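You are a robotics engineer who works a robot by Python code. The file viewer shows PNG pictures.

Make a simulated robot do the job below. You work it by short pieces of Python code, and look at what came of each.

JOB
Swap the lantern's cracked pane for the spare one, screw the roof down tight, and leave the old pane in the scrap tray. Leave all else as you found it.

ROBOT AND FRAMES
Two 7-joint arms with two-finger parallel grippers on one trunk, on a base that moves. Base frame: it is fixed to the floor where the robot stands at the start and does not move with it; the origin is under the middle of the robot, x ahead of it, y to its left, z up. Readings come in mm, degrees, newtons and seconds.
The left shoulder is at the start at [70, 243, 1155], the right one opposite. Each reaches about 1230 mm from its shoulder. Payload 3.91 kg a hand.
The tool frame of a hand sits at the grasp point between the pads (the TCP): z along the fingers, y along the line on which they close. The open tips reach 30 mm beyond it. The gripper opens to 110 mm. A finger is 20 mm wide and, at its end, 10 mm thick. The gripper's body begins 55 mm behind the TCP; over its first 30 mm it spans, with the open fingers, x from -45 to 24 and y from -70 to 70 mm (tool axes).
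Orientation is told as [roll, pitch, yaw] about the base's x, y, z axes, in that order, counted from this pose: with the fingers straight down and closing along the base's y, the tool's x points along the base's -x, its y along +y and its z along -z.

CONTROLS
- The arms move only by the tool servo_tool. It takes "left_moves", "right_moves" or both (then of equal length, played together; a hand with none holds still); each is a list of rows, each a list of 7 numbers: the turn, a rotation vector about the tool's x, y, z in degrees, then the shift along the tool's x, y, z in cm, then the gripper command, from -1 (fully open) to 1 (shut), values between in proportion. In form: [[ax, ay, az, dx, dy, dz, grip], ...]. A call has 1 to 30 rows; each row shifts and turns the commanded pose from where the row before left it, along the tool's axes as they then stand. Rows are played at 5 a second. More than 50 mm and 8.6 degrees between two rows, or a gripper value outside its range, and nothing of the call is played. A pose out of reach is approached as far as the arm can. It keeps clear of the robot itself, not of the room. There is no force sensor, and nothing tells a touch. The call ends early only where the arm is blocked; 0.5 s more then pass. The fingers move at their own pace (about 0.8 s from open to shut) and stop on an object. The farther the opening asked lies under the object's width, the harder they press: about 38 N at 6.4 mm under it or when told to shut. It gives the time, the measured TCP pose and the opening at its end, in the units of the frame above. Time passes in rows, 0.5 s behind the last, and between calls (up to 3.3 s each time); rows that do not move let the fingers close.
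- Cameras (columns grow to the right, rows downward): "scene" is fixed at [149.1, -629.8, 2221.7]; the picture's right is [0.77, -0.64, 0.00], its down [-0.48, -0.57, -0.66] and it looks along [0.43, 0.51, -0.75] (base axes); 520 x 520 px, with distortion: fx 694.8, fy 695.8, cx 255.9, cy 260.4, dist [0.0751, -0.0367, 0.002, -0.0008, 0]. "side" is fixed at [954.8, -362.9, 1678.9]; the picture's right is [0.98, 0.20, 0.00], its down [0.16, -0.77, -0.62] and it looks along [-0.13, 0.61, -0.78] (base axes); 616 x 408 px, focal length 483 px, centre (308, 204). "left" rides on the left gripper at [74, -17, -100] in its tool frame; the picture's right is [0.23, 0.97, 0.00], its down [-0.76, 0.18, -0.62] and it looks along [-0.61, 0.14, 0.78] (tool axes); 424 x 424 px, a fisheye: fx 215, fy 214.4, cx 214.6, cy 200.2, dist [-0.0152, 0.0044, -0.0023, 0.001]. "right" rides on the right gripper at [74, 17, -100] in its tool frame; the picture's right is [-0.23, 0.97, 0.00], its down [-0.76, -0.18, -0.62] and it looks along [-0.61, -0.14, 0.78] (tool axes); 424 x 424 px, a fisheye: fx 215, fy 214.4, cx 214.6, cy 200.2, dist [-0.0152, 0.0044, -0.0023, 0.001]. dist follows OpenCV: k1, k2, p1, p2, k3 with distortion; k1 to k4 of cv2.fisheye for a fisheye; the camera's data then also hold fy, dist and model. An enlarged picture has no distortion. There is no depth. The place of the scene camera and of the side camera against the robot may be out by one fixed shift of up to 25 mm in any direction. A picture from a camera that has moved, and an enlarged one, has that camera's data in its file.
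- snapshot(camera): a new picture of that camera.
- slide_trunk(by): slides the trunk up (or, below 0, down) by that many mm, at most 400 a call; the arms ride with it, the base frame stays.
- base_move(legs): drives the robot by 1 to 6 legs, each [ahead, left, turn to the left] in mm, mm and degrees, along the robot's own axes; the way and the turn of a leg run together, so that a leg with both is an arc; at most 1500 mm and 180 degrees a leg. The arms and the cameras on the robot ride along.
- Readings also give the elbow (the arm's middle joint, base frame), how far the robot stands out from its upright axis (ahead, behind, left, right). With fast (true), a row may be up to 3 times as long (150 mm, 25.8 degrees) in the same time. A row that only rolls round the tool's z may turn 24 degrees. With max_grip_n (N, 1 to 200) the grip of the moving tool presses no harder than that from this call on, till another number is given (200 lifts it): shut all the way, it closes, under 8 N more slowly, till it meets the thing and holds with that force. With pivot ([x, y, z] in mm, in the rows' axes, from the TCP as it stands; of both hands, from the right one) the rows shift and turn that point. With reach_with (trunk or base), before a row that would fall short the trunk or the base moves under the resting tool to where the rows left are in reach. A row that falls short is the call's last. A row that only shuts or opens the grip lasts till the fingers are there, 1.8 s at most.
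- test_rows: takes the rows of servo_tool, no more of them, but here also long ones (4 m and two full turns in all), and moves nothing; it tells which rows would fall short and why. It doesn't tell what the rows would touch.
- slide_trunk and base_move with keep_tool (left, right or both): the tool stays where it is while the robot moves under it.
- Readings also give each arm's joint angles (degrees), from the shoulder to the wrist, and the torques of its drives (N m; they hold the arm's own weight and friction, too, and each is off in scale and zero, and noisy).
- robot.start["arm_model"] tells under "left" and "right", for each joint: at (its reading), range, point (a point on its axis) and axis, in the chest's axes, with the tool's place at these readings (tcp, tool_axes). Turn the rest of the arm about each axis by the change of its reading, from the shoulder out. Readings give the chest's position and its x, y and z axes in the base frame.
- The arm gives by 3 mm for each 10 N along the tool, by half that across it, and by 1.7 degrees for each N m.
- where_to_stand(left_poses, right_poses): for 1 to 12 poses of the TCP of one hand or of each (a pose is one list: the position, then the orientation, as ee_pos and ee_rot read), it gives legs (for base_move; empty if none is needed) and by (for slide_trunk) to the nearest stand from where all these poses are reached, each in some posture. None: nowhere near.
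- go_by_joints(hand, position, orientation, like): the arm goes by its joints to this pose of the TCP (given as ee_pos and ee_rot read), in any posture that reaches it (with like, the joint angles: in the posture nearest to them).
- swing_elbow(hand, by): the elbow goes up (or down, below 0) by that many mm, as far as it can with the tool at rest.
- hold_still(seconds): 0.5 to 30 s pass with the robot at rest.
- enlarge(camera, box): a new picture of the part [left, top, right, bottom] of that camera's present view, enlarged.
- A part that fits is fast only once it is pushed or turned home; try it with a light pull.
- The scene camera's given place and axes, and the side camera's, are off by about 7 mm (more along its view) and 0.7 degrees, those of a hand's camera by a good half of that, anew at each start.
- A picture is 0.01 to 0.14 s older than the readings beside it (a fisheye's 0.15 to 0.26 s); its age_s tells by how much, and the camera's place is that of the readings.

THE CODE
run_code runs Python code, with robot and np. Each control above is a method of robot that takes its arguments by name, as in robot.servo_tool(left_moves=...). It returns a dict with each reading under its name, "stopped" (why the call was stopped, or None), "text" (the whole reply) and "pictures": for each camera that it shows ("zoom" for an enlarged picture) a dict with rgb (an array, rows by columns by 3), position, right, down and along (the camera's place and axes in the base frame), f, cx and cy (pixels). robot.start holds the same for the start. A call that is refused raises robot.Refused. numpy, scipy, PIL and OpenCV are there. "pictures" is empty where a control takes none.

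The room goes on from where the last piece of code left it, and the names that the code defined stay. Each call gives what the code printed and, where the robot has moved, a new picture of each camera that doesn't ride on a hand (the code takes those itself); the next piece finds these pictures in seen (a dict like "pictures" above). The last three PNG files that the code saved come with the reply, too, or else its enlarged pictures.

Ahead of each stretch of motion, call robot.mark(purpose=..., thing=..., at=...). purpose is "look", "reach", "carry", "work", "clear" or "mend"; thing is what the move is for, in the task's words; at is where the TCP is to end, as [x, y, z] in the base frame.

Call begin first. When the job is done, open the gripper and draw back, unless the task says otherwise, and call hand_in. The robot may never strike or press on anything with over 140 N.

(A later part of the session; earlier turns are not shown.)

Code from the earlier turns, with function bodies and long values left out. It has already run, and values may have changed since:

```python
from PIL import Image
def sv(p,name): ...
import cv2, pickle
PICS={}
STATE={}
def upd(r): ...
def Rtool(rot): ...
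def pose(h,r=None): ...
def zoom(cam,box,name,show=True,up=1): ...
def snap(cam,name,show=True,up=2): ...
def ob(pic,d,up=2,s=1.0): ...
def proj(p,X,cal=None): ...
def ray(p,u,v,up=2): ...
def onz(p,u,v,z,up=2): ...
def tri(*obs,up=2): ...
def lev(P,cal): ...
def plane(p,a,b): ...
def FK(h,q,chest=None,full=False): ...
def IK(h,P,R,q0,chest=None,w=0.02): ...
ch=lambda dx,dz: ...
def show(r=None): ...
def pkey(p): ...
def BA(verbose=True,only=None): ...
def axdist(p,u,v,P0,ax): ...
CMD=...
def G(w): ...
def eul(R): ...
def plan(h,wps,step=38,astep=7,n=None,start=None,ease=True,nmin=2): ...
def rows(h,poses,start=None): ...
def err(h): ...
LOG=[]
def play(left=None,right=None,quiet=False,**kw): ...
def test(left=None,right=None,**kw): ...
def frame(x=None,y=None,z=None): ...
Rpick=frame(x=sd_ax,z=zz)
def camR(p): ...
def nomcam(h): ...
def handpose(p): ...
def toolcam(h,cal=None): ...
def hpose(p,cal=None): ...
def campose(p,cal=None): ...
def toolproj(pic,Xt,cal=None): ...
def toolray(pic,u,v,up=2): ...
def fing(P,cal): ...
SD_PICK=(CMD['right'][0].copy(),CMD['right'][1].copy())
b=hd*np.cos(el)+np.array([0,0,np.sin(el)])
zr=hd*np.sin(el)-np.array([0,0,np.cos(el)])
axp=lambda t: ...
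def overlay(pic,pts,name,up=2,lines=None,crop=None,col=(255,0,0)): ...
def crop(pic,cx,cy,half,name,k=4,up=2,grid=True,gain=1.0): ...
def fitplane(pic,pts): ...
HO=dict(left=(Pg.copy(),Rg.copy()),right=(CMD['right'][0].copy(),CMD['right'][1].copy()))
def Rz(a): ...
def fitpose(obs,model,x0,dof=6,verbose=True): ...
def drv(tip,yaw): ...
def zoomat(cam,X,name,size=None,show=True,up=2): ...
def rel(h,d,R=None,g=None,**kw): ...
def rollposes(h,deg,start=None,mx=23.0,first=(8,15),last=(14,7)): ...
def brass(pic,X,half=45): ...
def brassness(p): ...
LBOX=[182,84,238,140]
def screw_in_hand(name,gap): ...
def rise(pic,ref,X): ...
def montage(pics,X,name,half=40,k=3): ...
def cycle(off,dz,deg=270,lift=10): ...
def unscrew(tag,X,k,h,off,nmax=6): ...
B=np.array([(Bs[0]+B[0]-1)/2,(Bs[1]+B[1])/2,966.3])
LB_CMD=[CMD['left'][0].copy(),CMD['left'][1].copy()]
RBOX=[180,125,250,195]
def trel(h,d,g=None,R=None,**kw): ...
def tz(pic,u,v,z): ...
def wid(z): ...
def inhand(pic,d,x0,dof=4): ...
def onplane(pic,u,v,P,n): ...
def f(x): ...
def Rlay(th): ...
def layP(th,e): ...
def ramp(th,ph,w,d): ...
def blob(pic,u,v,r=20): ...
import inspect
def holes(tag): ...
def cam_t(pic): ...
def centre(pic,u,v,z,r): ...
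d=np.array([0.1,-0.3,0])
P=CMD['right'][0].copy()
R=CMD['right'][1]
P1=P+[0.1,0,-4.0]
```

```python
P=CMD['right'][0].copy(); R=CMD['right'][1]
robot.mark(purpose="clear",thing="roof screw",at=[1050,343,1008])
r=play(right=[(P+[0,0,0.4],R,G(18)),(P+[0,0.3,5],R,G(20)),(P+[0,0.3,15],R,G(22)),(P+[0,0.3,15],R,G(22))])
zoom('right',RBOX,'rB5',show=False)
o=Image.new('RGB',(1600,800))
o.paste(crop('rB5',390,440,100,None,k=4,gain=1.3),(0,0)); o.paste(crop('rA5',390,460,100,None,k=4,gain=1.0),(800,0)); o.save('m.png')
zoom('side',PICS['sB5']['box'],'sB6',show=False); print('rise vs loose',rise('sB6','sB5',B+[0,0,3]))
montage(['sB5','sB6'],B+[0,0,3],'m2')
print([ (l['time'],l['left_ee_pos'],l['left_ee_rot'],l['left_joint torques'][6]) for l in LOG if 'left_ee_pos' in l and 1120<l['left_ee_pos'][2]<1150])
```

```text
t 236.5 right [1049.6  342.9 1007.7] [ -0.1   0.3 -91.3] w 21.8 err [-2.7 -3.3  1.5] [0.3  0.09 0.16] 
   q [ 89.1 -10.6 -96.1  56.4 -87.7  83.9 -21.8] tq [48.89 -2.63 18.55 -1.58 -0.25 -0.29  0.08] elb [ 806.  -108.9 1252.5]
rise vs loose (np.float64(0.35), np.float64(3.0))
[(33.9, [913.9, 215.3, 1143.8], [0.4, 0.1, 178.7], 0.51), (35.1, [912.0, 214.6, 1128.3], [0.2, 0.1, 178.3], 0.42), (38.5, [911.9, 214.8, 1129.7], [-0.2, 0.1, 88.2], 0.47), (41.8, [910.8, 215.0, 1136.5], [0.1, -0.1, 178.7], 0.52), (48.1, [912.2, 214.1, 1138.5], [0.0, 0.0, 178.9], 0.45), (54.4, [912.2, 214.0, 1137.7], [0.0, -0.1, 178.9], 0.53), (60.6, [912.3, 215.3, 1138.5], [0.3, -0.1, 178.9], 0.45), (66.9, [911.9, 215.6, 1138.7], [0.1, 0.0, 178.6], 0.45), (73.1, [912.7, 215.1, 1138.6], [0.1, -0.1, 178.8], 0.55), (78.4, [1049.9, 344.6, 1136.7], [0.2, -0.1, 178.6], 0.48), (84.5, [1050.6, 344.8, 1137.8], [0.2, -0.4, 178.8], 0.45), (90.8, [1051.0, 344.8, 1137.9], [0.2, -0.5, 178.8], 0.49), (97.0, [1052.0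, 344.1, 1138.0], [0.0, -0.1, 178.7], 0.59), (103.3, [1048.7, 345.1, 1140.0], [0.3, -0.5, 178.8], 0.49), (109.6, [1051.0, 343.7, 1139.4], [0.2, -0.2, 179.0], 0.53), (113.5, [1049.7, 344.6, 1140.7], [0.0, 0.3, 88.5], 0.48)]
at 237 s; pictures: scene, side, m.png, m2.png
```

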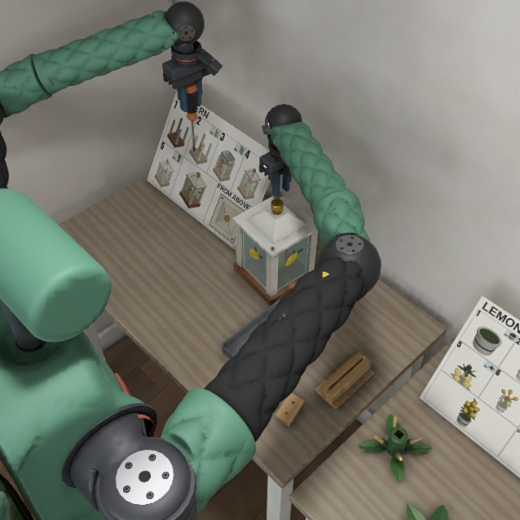

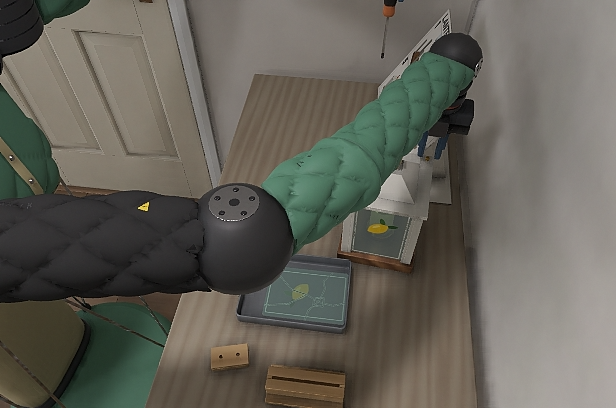

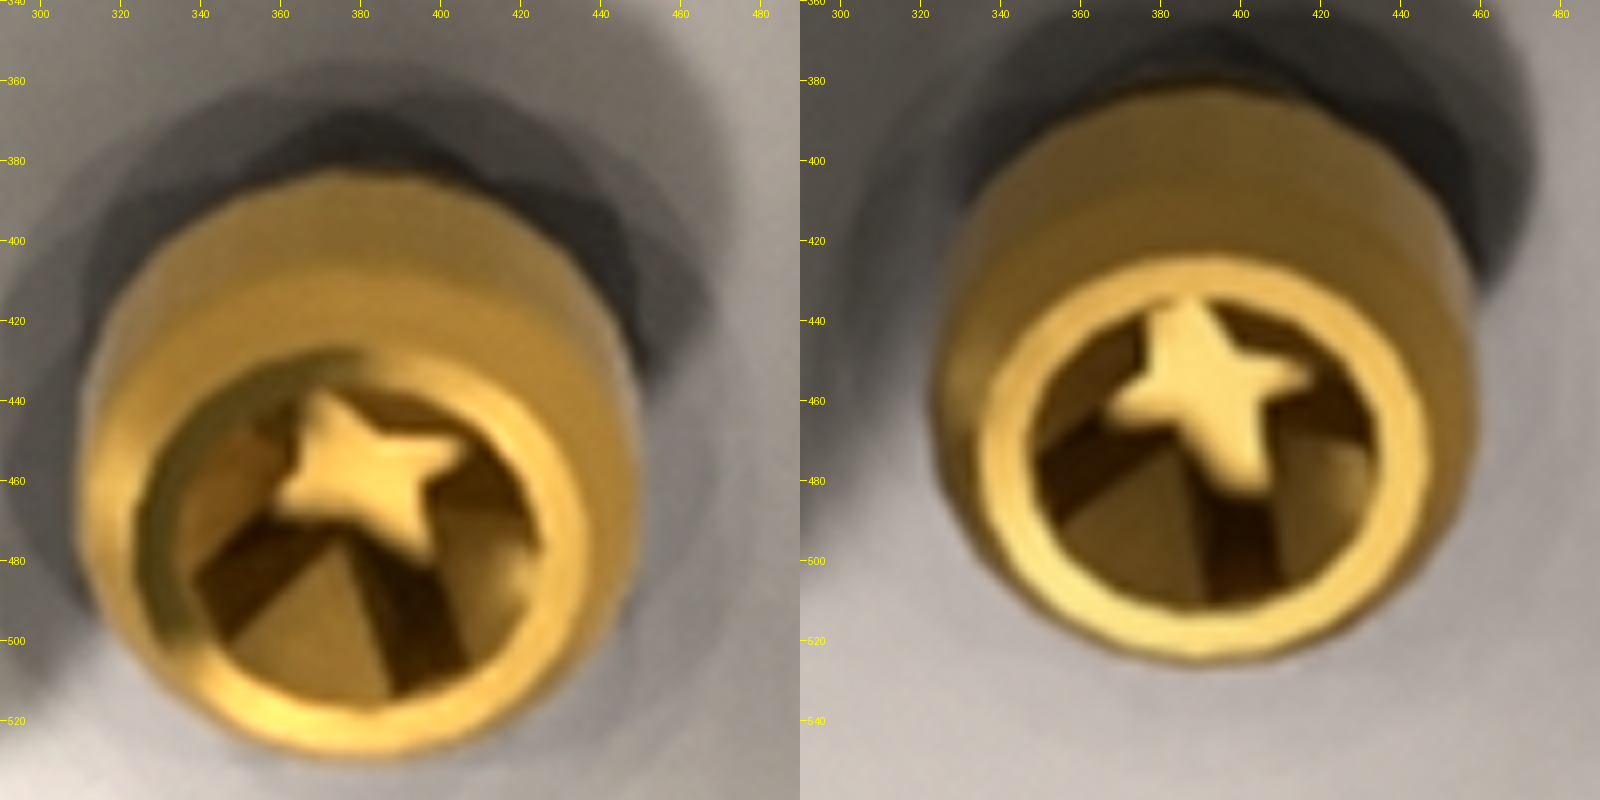

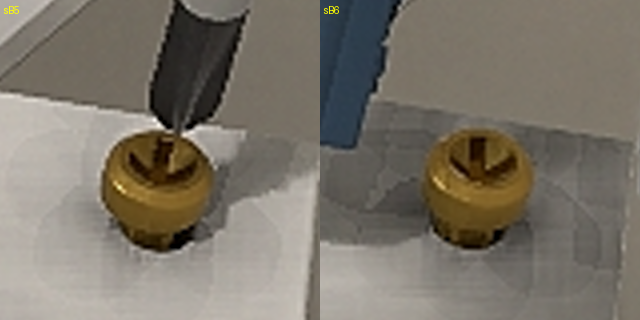

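```python
def crossang(pic,c,pts,z=969.5):
    C=onz(pic,*c,z); out=[]
    for p in pts:
        d=onz(pic,*p,z)-C; out.append((np.degrees(np.arctan2(d[1],d[0]))+45)%90-45)
    return C,np.round(out,1)
print(crossang('rB5',(380.5,477),[(342.5,492.5),(397.5,510.5),(422,460)]))
print(crossang('rA5',(391,474),[(351.5,482),(401.5,509),(432,463)]))
print(crossang('r18',(386.5,455.5),[(347,464),(398,491),(428,444)]))
print(CMD['left'], STATE['left_ee_pos'])
```

```text
(array([1049.86,  342.52,  969.5 ]), array([10.1,  9.6, 10.2]))
(array([912.72, 213.93, 969.5 ]), array([-1.5,  0.2,  2.4]))
(array([913.67, 213.46, 969.5 ]), array([-1.1,  1.2,  2.6]))
[array([ 930.,  545., 1215.]), array([[-0.03, -1.  ,  0.  ],
       [-1.  ,  0.03,  0.  ],
       [ 0.  ,  0.  , -1.  ]]), 1.0] [929.0, 544.2, 1215.4]
at 237 s; pictures: none, as the robot has not moved
```

```python
print(HO['left'][0],eul(HO['left'][1]),HO['left'][1]); print(HO['right'][0],eul(HO['right'][1]),HO['right'][1]); print(zr,b, SD_PICK, Rpick)
for l in LOG:
    if l['time']<45: print(l['time'],np.array(l['left_ee_pos']),np.array(l['left_ee_rot']),l['left_width'],'|',np.array(l['right_ee_pos']),np.array(l['right_ee_rot']),l['right_width'],np.array(l['right_joint angles']))
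for l in LOG:
    if 33<l['time']<114: print(l['time'],np.array(l['left_joint angles']),np.array(l['left_joint torques']))
```

```text
[ 769.57  294.67 1113.67] [-34.12   5.17  -8.63] [[-0.98  0.07 -0.16]
 [ 0.15  0.83 -0.54]
 [ 0.09 -0.56 -0.82]]
[ 757.  249. 1085.] [   0.     55.   -105.72] [[ 0.16  0.96  0.22]
 [ 0.55 -0.27  0.79]
 [ 0.82 -0.   -0.57]]
[ 0.22  0.79 -0.57] [0.16 0.55 0.82] (array([814.5, 336.8, 795. ]), array([[ 0.27,  0.96,  0.01],
       [ 0.96, -0.27,  0.05],
       [ 0.05,  0.  , -1.  ]])) [[ 0.27  0.96  0.01]
 [ 0.96 -0.27  0.05]
 [ 0.05  0.   -1.  ]]
9.2 [ 783.9  343.  1249.4] [-0.1  0.1  0.1] 110.0 | [812.4 333.3 864.8] [  -0.1    3.  -105.5] 52.2 [  70.1   -3.3  -88.5   80.9 -110.9   86.     9.6]
11.5 [ 783.9  343.  1249.4] [-0.1  0.1  0.1] 110.0 | [812.6 337.8 796. ] [  -0.1    3.  -105.5] 26.4 [  66.7   -4.3  -91.5   76.7 -113.5   81.7    7.9]
15.6 [ 782.   346.  1193.1] [-35.1  -0.2 -15.8] 62.3 | [ 755.8  249.7 1086.3] [  -0.1   54.9 -106. ] 26.4 [  62.3   18.1  -70.   117.6 -126.3   57.7   18.7]
17.7 [ 769.2  294.7 1114. ] [-34.1   5.6  -8.6] 47.8 | [ 755.7  249.7 1086.3] [  -0.1   54.9 -106. ] 26.4 [  62.3   18.   -70.   117.6 -126.3   57.7   18.7]
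18.5 [ 769.2  294.3 1114.3] [-33.9   5.5  -8.8] 29.4 | [ 755.9  249.6 1086.4] [  -0.3   54.9 -105.9] 26.4 [  62.3   18.   -70.   117.6 -126.3   57.8   18.7]
19.3 [ 770.4  294.6 1112.9] [-33.9   5.5  -8.8] 29.4 | [ 755.9  249.9 1086.1] [  -0.5   55.  -106. ] 56.1 [  62.3   18.   -70.   117.5 -126.2   57.8   18.7]
22.9 [ 869.6  523.2 1198.3] [ -0.2   0.5 -74.9] 29.4 | [1076.8  184.4 1091.3] [ -0.2   0.  -87. ] 62.4 [ 87.5   0.6 -82.3  56.3 -96.6  94.4 -37.8]
24.6 [ 869.7  523.4 1198.1] [ -0.3   0.5 -74.8] 29.4 | [1075.3  183.  1033.4] [ -0.1   0.1 -87. ] 30.8 [ 84.9   0.8 -83.8  56.5 -98.   91.5 -37.7]
25.7 [ 869.9  522.9 1198.6] [ -0.3   0.5 -74.8] 29.4 | [1075.5  181.8 1037.7] [ -0.3   0.  -87. ] 30.8 [ 85.3   1.1 -83.7  57.3 -97.7  92.1 -37.2]
30.2 [ 869.7  523.  1198.2] [ -0.3   0.5 -74.8] 29.4 | [ 792.9  300.4 1051.9] [ -0.2   0.  -87. ] 0.0 [ 82.8  -0.2 -84.   90.7 -97.7  95.8  -2.9]
33.9 [ 913.9  215.3 1143.8] [  0.4   0.1 178.7] 29.4 | [ 739.8   -9.6 1040.9] [  0.   -0.1 -70.1] 40.3 [ 81.6  33.2 -83.1 122.4 -95.4  95.7 -21.4]
35.1 [ 912.   214.6 1128.3] [  0.2   0.1 178.3] 29.4 | [ 739.4   -9.9 1041.1] [  0.   -0.1 -70.1] 40.3 [ 81.6  33.2 -83.2 122.3 -95.4  95.6 -21.5]
38.5 [ 911.9  214.8 1129.7] [-0.2  0.1 88.2] 29.4 | [ 739.9   -9.9 1040.9] [  0.   -0.1 -70.1] 40.3 [ 81.5  33.2 -83.2 122.3 -95.6  95.6 -21.5]
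41.8 [ 910.8  215.  1136.5] [  0.1  -0.1 178.7] 29.4 | [ 739.4   -9.6 1041. ] [  0.   -0.1 -70.1] 40.3 [ 81.3  33.2 -83.4 122.4 -95.8  95.5 -21.4]
33.9 [  86.7   46.3  -76.5  104.4   90.2 -100.7 -123.5] [50.59  0.06 18.13 -0.69  0.43  0.39  0.51]
35.1 [  85.8   46.5  -76.8  104.8   89.2 -100.1 -123.8] [45.9   1.15 14.03  0.05  0.6   0.73  0.42]
38.5 [  84.3   46.2  -74.9  104.7   88.4 -101.3  146.1] [43.55  0.96 12.51 -0.22  0.58  0.47  0.47]
41.8 [  85.3   46.4  -75.7  104.8   89.2 -101.1 -123.3] [51.69  0.65 17.39 -0.4   0.38  0.42  0.52]
48.1 [  84.4   46.1  -74.8  104.7   88.6 -101.5 -123.4] [52.26  1.88 17.42  0.11  0.47  0.39  0.45]
54.4 [  83.9   45.9  -73.8  104.7   88.3 -102.1 -123.4] [51.31  1.68 17.93 -0.3   0.41  0.42  0.53]
60.6 [  83.7   46.   -73.4  104.7   88.5 -102.3 -123.2] [50.95  1.03 17.59 -0.26  0.44  0.49  0.45]
66.9 [  83.2   46.   -72.8  104.8   88.  -102.6 -123.6] [50.91  1.01 17.25  0.    0.41  0.32  0.45]
73.1 [  84.7   46.2  -74.9  104.6   88.9 -101.6 -123.3] [51.73  1.8  17.82  0.2   0.46  0.4   0.55]
74.2 [  86.5   45.7  -73.5  103.9   90.8 -104.  -123.5] [50.77  0.35 16.88 -0.76  0.31  0.44  0.44]
78.4 [  84.    51.4  -73.8   94.2   86.8 -101.4 -139.5] [51.82  3.18 17.78  1.01  0.26  0.46  0.48]
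84.5 [  84.1   51.3  -73.7   94.    87.  -101.6 -139.3] [51.09  2.98 17.86  0.63  0.36  0.43  0.45]
90.8 [  84.3   51.2  -73.8   93.9   87.2 -101.9 -139.3] [51.35  1.51 18.2   0.58  0.48  0.48  0.49]
97.0 [  84.    51.1  -73.4   94.    86.7 -101.9 -139.4] [51.54  3.38 17.64 -0.07  0.38  0.47  0.59]
103.3 [  83.8   51.1  -72.7   93.9   86.8 -102.5 -139.3] [51.62  1.75 17.82 -0.04  0.46  0.49  0.49]
109.6 [  82.8   51.   -72.    94.    86.1 -102.4 -139.2] [51.72  2.36 17.36  0.89  0.42  0.33  0.53]
113.5 [  78.5   49.9  -65.4   94.1   83.4 -105.7  130.2] [51.48  5.32 16.34  1.49  0.39  0.41  0.48]
at 237 s; pictures: none, as the robot has not moved
```

```python
Rho_r=HO['right'][1]; 
PARK=np.array([756,-20,1085.])
P=CMD['right'][0].copy(); R=CMD['right'][1]
pr=plan('right',[(P+[2,-20,32],R,G(26)),((1020,225,1075),R,G(36)),(PARK,Rho_r,G(56))],step=44,astep=7)
YB=99.0
Pb,Rb=drv([1049.9,344.3,969.4+7],YB)
Pb=Pb+[1.3,0,0]
print(Pb,LB_CMD[0],drv([1049.9,344.3,969.4+3.5],88.5)[0])
pl=plan('left',[((Pb[0]-12,Pb[1]+22,1205),Rb,None),(Pb+[0,0,22],Rb,None),(Pb,Rb,None)],step=38)
pl=[tuple(CMD['left'])]*6+pl; pl+=[pl[-1]]
print(len(pr),len(pl))
N=max(len(pr),len(pl)); pr+= [pr[-1]]*(N-len(pr)); pl+=[pl[-1]]*(N-len(pl))
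for a,b_ in zip(pl,pr): print(np.round(a[0]),np.round(b_[0]),round(np.linalg.norm((a[0]-b_[0])[:2])))
test(left=pl,right=pr)
```

```text
[1050.84  344.65 1143.2 ] [1051.09  343.87 1140.2 ] [1049.61  344.71 1139.7 ]
14 17
[ 930.  545. 1215.] [1054.  339. 1021.] 240
[ 930.  545. 1215.] [1054.  321. 1042.] 256
[ 930.  545. 1215.] [1045.  284. 1061.] 285
[ 930.  545. 1215.] [1029.  243. 1072.] 318
[ 930.  545. 1215.] [1011.  208. 1076.] 346
[ 930.  545. 1215.] [ 991.  176. 1078.] 374
[ 939.  531. 1215.] [ 968.  144. 1080.] 388
[ 956.  504. 1215.] [ 941.  114. 1082.] 390
[ 977.  470. 1214.] [ 911.   84. 1083.] 391
[ 996.  440. 1213.] [ 878.   56. 1084.] 401
[1012.  413. 1211.] [ 842.   30. 1084.] 419
[1026.  389. 1209.] [ 803.    5. 1085.] 444
[1038.  368. 1205.] [ 771.  -12. 1085.] 464
[1049.  348. 1181.] [ 756.  -20. 1085.] 471
[1051.  345. 1155.] [ 756.  -20. 1085.] 469
[1051.  345. 1143.] [ 756.  -20. 1085.] 469
[1051.  345. 1143.] [ 756.  -20. 1085.] 469
17 every row is in reach
at 237 s; pictures: scene, side
```

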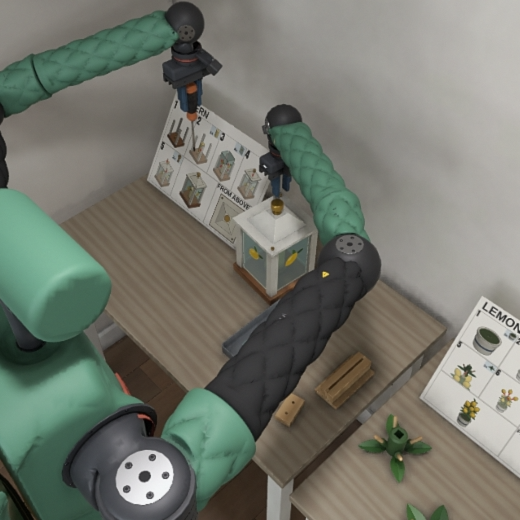

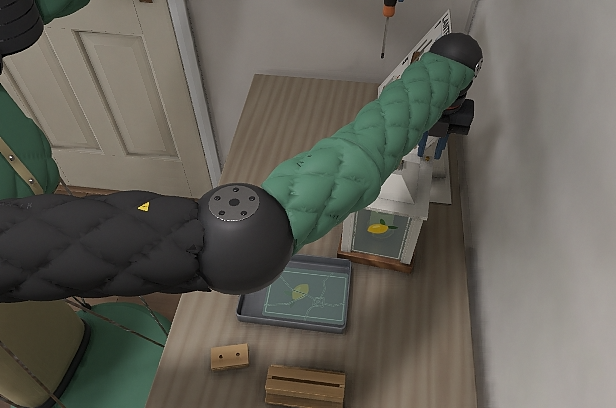

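```python
PICS['tc']=dict(seen['scene'],cam='scene'); PICS['ts']=dict(seen['side'],cam='side')
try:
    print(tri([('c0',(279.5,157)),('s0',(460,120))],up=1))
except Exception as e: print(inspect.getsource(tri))
robot.mark(purpose="reach",thing="roof screw",at=[1050,344,1143])
r=play(left=pl,right=pr)
zoom('side',PICS['sB5']['box'],'sB7',show=False)
off,w=screw_in_hand('lB7',7.0); print(off,w)
zoomat('scene',B,'cB7',size=30,show=False)
montage(['sB5','sB7','lB5','lB7','cB7'],B+[0,0,5],'m',half=60)
```

```text
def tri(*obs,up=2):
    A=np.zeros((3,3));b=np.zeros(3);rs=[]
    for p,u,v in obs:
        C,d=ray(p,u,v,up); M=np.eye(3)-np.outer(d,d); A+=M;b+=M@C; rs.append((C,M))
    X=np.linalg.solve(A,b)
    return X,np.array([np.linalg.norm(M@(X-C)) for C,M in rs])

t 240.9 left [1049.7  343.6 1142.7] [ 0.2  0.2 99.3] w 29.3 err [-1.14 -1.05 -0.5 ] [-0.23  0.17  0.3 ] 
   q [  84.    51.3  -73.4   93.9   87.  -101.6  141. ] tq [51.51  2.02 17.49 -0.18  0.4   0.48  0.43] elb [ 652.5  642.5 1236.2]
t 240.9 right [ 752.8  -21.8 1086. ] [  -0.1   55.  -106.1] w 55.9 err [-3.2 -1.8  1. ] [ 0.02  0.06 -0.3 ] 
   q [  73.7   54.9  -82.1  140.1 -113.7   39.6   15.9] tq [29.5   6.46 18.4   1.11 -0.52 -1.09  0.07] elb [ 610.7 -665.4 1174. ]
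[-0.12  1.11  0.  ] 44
at 241 s; pictures: scene, side, m.png
```

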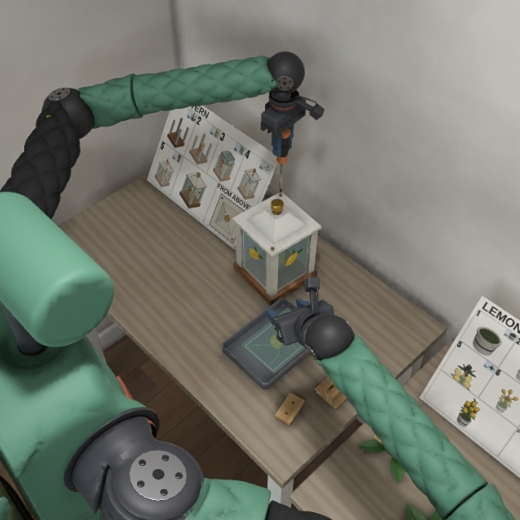

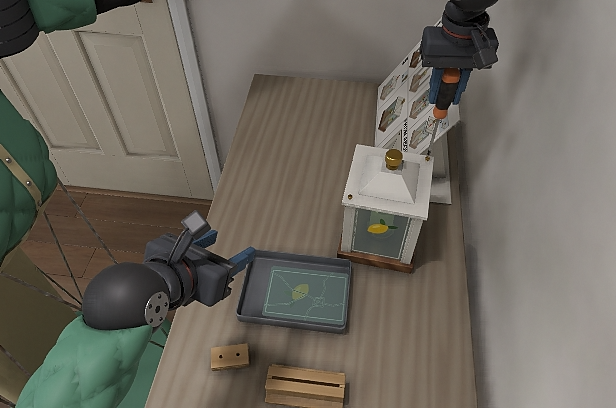

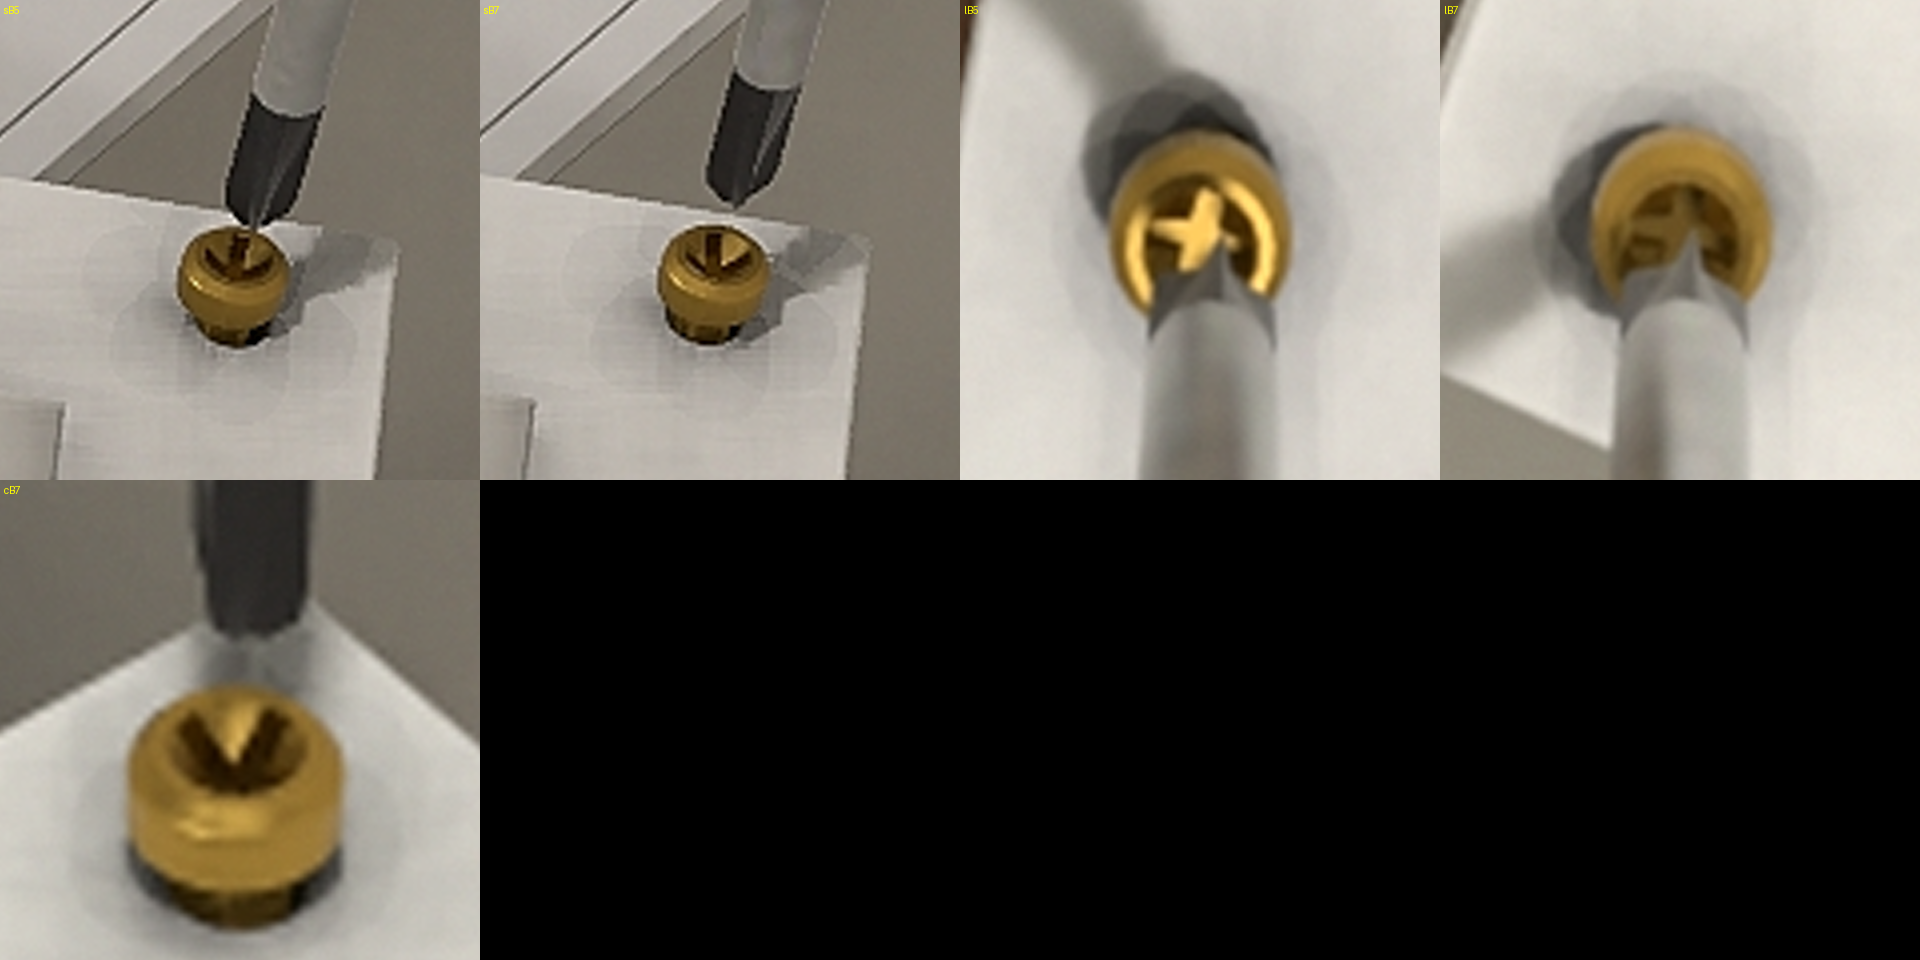

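```python
def stroke(off,down,deg,sink=0.0,last=()):
    P,R,g=CMD['left']; Pn=P+[off[0],off[1],0]
    dn=[(Pn+[0,0,-3.0],R,g),(Pn+[0,0,-down],R,g)]
    st=rollposes('left',-deg,start=dn[-1],mx=23.9,first=(7,),last=last)
    st=[(p+[0,0,-sink*(i+1)/len(st)],r_,g_) for i,(p,r_,g_) in enumerate(st)]
    return dn+st
def back(deg,lift=10):
    up=plan('left',[(CMD['left'][0]+[0,0,lift],None,None)],n=2)
    return up+rollposes('left',deg,start=up[-1],mx=23.9,first=(16,),last=(16,))
robot.mark(purpose="work",thing="roof screw",at=[1050,344,1130])
P,R,g=CMD['left']
p=stroke([-0.3,0.9],12.7,270,0.6)
p=[(P+[-0.3,0.9,-3],R,g),(P+[-0.3,0.9,-7.5],R,g)]+p[1:]
r=play(left=p)
zoom('side',PICS['sB5']['box'],'sB8',show=False); print(rise('sB8','sB7',B+[0,0,3]),rise('sB8','sB0',B))
zoomat('scene',B,'cB8',size=30,show=False)
montage(['sB0','sB7','sB8','cB8'],B+[0,0,5],'m',half=60)
```

```text
t 244.6 left [1050.1  345.3 1131.4] [   0.4   -0.2 -171. ] w 29.3 err [-0.44 -0.25  1.5 ] [-0.43  0.13  0.  ] 
   q [  87.7   51.9  -78.8   93.7   89.1  -99.  -129.3] tq [46.3   1.18 14.21 -0.47  0.26 -0.03  0.5 ] elb [ 647.   645.  1247.4]
(np.float64(-1.1), np.float64(6.8)) (np.float64(2.15), np.float64(8.3))
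at 245 s; pictures: scene, side, m.png
```

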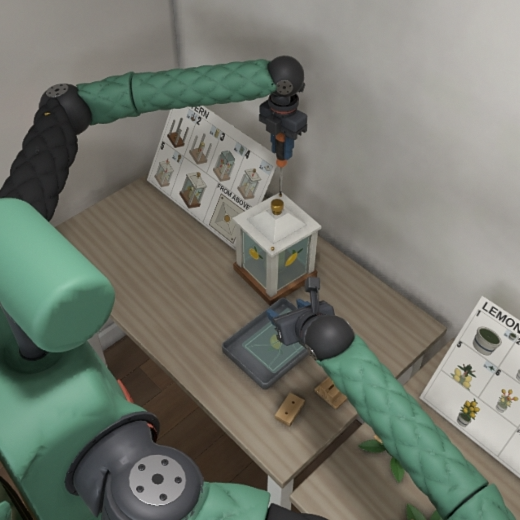

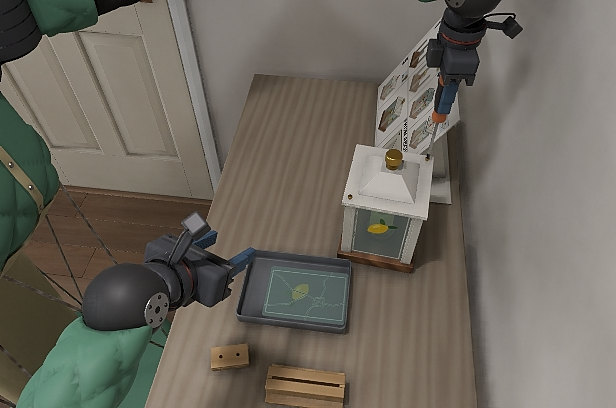

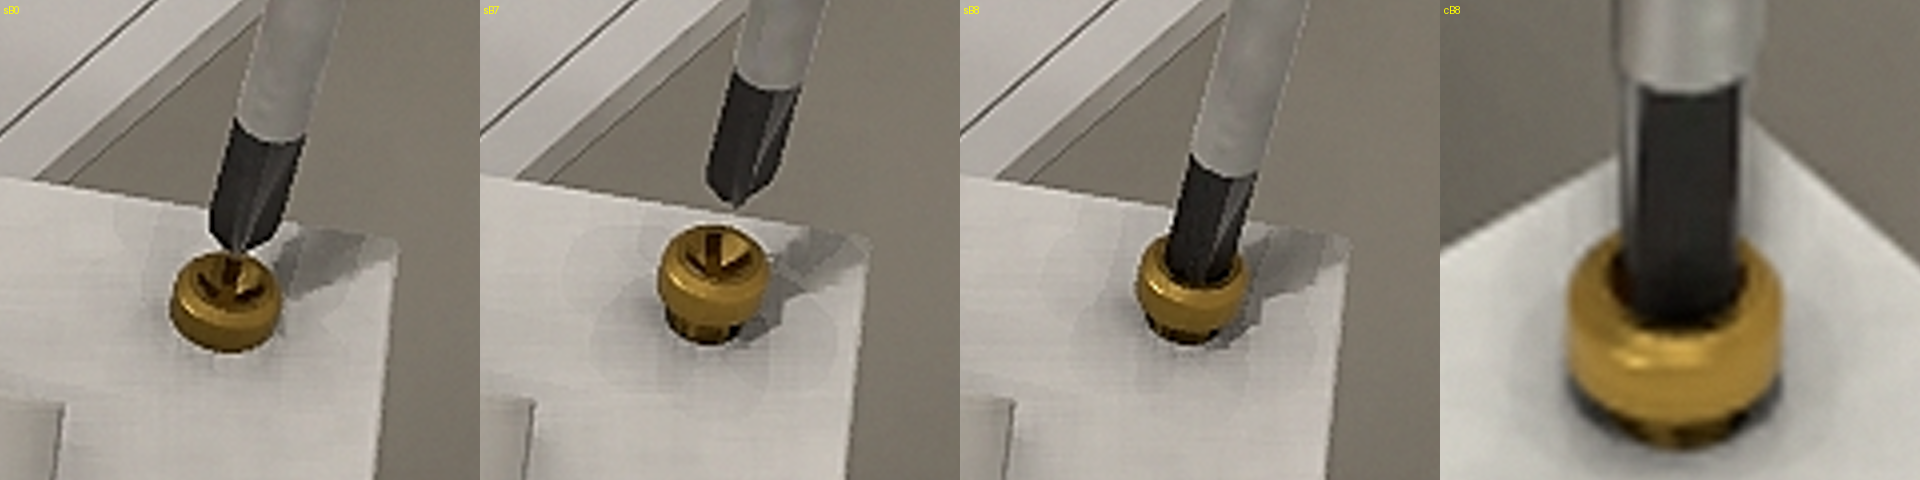

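```python
BOXB=PICS['sB5']['box']; kB=8; pics=[]
def tight_loop(tag,X,k,ref,box,n,hmin=0.95):
    pics=[]; h=rise('s%s%d'%(tag,k),ref,X)[0]
    for i in range(n):
        if h<hmin: break
        r=play(left=back(270),quiet=True)
        if r['stopped']: break
        off,w=screw_in_hand('l%s%d'%(tag,k+1),4.5)
        if np.linalg.norm(off)>2.8: print('off',off); break
        r=play(left=stroke(off*0.65,10,270,0.6),quiet=True)
        k+=1; nm='s%s%d'%(tag,k); zoom('side',box,nm,show=False)
        d=rise(nm,'s%s%d'%(tag,k-1),X+[0,0,h]); h=rise(nm,ref,X)[0]
        print(k,'off',off,w,'step',d,'proud',h,r['left_ee_pos'],r['left_ee_rot'],r['left_width'],np.array(r['left_joint torques']),'err',err('left')[0],r['stopped'])
        pics+=['l%s%d'%(tag,k),nm]
        if r['stopped'] or d[0]>-0.4: break
    if pics: montage(pics[-8:],X+[0,0,h],'m',half=50)
    return k,h
kB,hB=tight_loop('B',B,kB,'sB0',BOXB,2)
```

```text
9 off [ 0.32 -1.92  0.  ] 45 step (np.float64(-0.7), np.float64(2.7)) proud 1.3 [1049.9, 344.0, 1132.0] [-0.1, -0.2, -170.8] 29.3 [48.04  0.63 15.61 -0.54  0.32  0.58  0.44] err [-0.85 -0.3   2.7 ] None
10 off [-0.16 -0.43  0.  ] 44 step (np.float64(-0.45), np.float64(1.1)) proud 0.85 [1050.6, 344.5, 1130.5] [0.0, 0.1, -170.9] 29.3 [50.7  -0.37 17.55  0.25  0.59  0.41  0.53] err [-0.04  0.48  1.8 ] None
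at 258 s; pictures: scene, side, m.png
```

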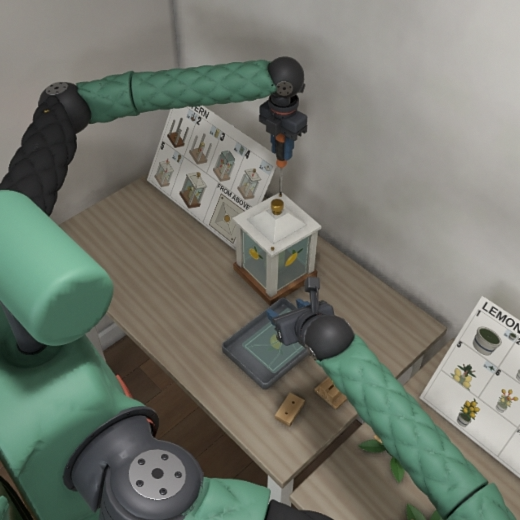

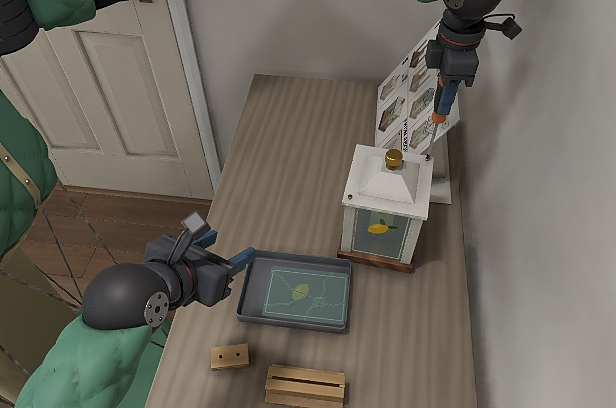

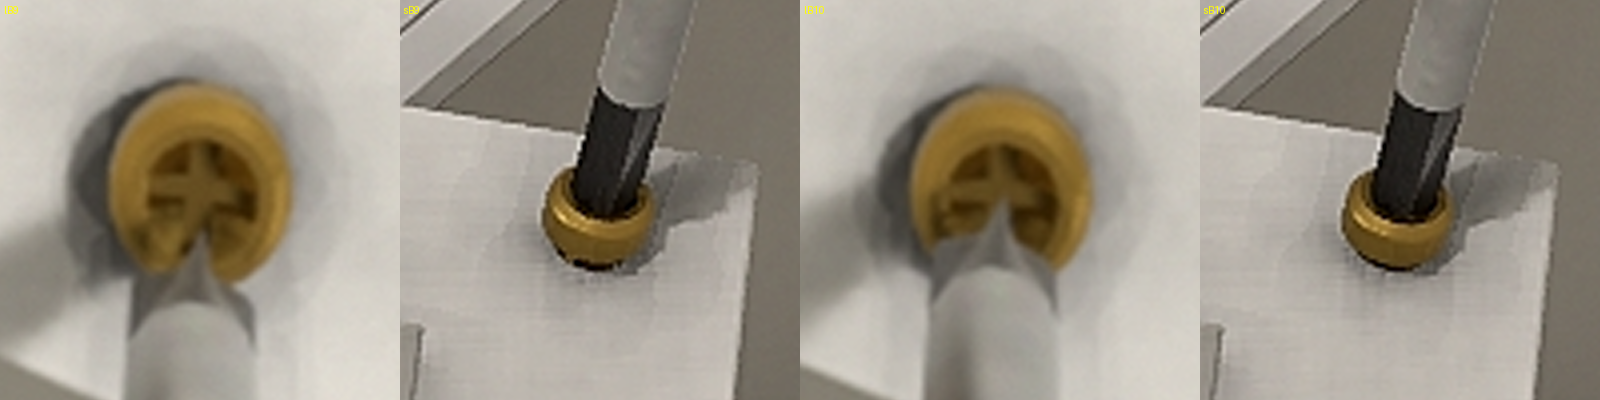

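```python
kB,hB=tight_loop('B',B,kB,'sB0',BOXB,1,hmin=0.7)
montage(['sB0','sB10','sB11'],B,'m2',half=40,k=5)
```

```text
11 off [1.1  0.08 0.  ] 44 step (np.float64(-0.3), np.float64(2.6)) proud 0.75 [1052.1, 343.9, 1131.6] [-0.1, -0.6, -171.2] 29.3 [48.61  0.71 16.6   0.75  0.29  0.8   0.56] err [ 0.74 -0.17  3.5 ] None
at 265 s; pictures: scene, side, m.png, m2.png
```

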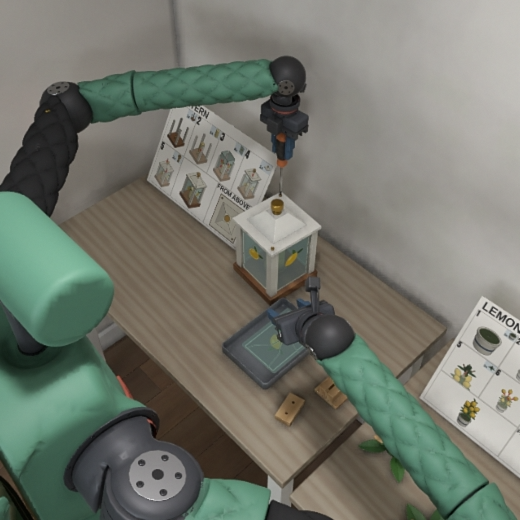

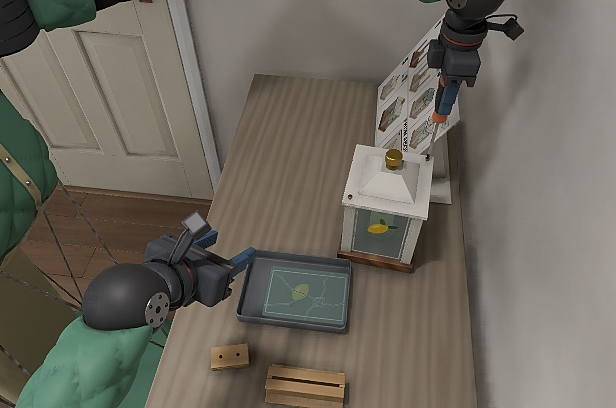

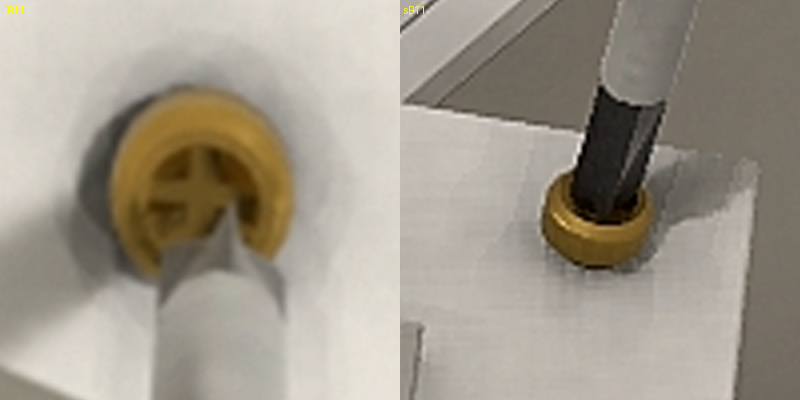

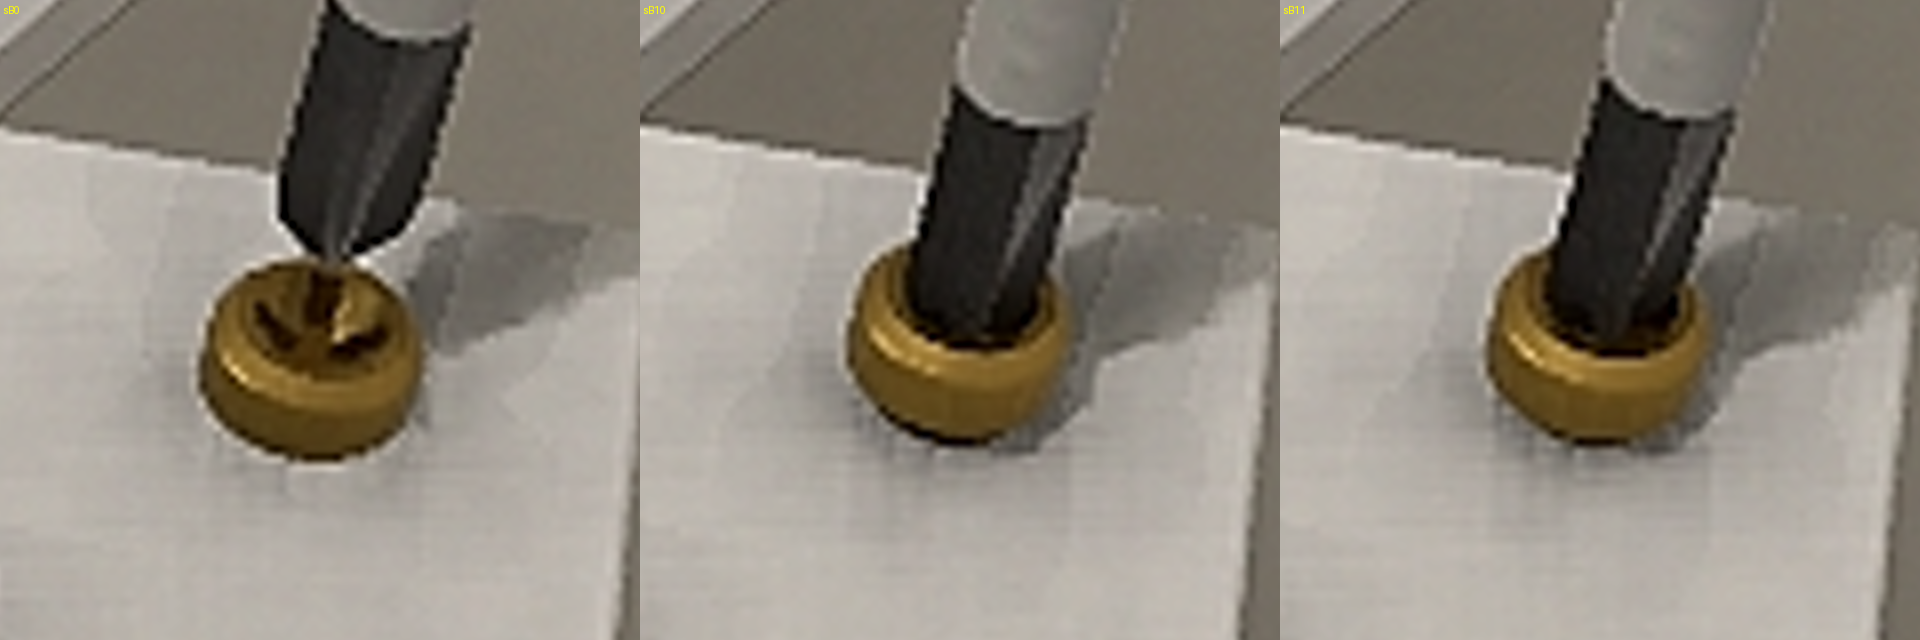

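```python
zoom('side',[345,150,448,238],'sX7',up=2); zoom('scene',[228,185,328,285],'cX7',show=False)
def shift(a,b_,u,v,h=14):
    A_=PICS[a]['rgb'].astype(np.float32).mean(2); B_=PICS[b_]['rgb'].astype(np.float32).mean(2); u//=2; v//=2
    T=A_[v-h:v+h,u-h:u+h]; W=np.eye(2,3,dtype=np.float32); W[0,2]=u-h; W[1,2]=v-h
    try: cc,W=cv2.findTransformECC(T,B_,W,cv2.MOTION_TRANSLATION,(3,100,1e-5),None,3)
    except Exception as e: return None
    return np.round([(W[0,2]-(u-h))*2,(W[1,2]-(v-h))*2,cc],2)
for nm,(u,v) in dict(roofFL=(112,500),roofFR=(900,640),roofBR=(960,66),lemon=(440,730),knob=(590,100),screwA=(186,436)).items(): print(nm,shift('sX6','sX7',u,v))
for nm,(u,v) in dict(roofN=(455,740),roofL=(50,350),roofR=(968,435),lemonL=(270,715),lemonR=(660,770),base=(60,830),baseR=(925,915)).items(): print(nm,shift('cX4','cX7',u,v))
zoomat('scene',B,'cB11',size=30,show=False); zoom('left',LBOX,'lB11b',show=False); PICS['lB11b']['uv']=PICS['lB11']['uv']
montage(['cB8','cB11','lB11b'],B,'m2',half=80,k=5)
```

```text
roofFL [ 0.08 -0.37  1.  ]
roofFR [ 0.05 -0.12  1.  ]
roofBR [-0.73 24.65  0.85]
lemon [-0.68  0.34  1.  ]
knob [ 0.32 -0.14  1.  ]
screwA [ 0.16 -0.14  1.  ]
roofN [-1.45 -0.58  0.99]
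roofL [ 0.03 -0.61  0.99]
roofR [-0.95 -0.03  1.  ]
lemonL [-0.2  -0.03  0.99]
lemonR [-0.31  0.41  1.  ]
base [-0.12  0.08  1.  ]
baseR [0.13 0.26 1.  ]
at 265 s; pictures: sX7.png
```

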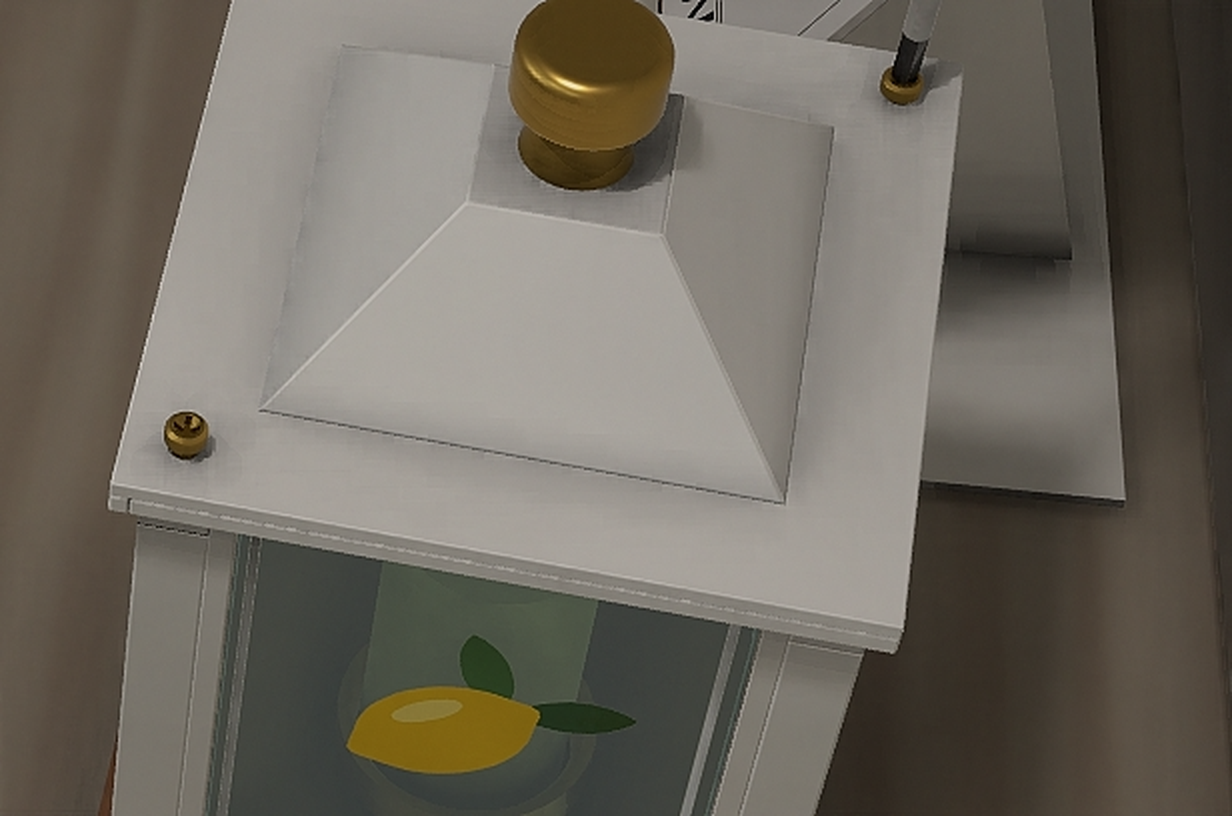

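```python
montage(['sB0','sB1','sB2','sB3','sB4','sB5','sB7','sB8','sB9','sB10','sB11'],B+[0,0,1],'m',half=28,k=5)
montage(['cB8','cB11','lB11b'],B,'m2',half=80,k=3)
for k in ['sB1','sB2','sB3','sB4','sB5','sB6','sB7','sB8','sB9','sB10','sB11']: print(k,rise(k,'sB0',B))
```

```text
sB1 (np.float64(0.55), np.float64(1.0))
sB2 (np.float64(1.2), np.float64(0.9))
sB3 (np.float64(1.75), np.float64(0.6))
sB4 (np.float64(2.4), np.float64(1.1))
sB5 (np.float64(2.95), np.float64(1.2))
sB6 (np.float64(3.25), np.float64(2.4))
sB7 (np.float64(3.3), np.float64(2.2))
sB8 (np.float64(2.15), np.float64(8.3))
sB9 (np.float64(1.3), np.float64(9.8))
sB10 (np.float64(0.85), np.float64(12.1))
sB11 (np.float64(0.75), np.float64(11.6))
at 265 s; pictures: m.png, m2.png
```

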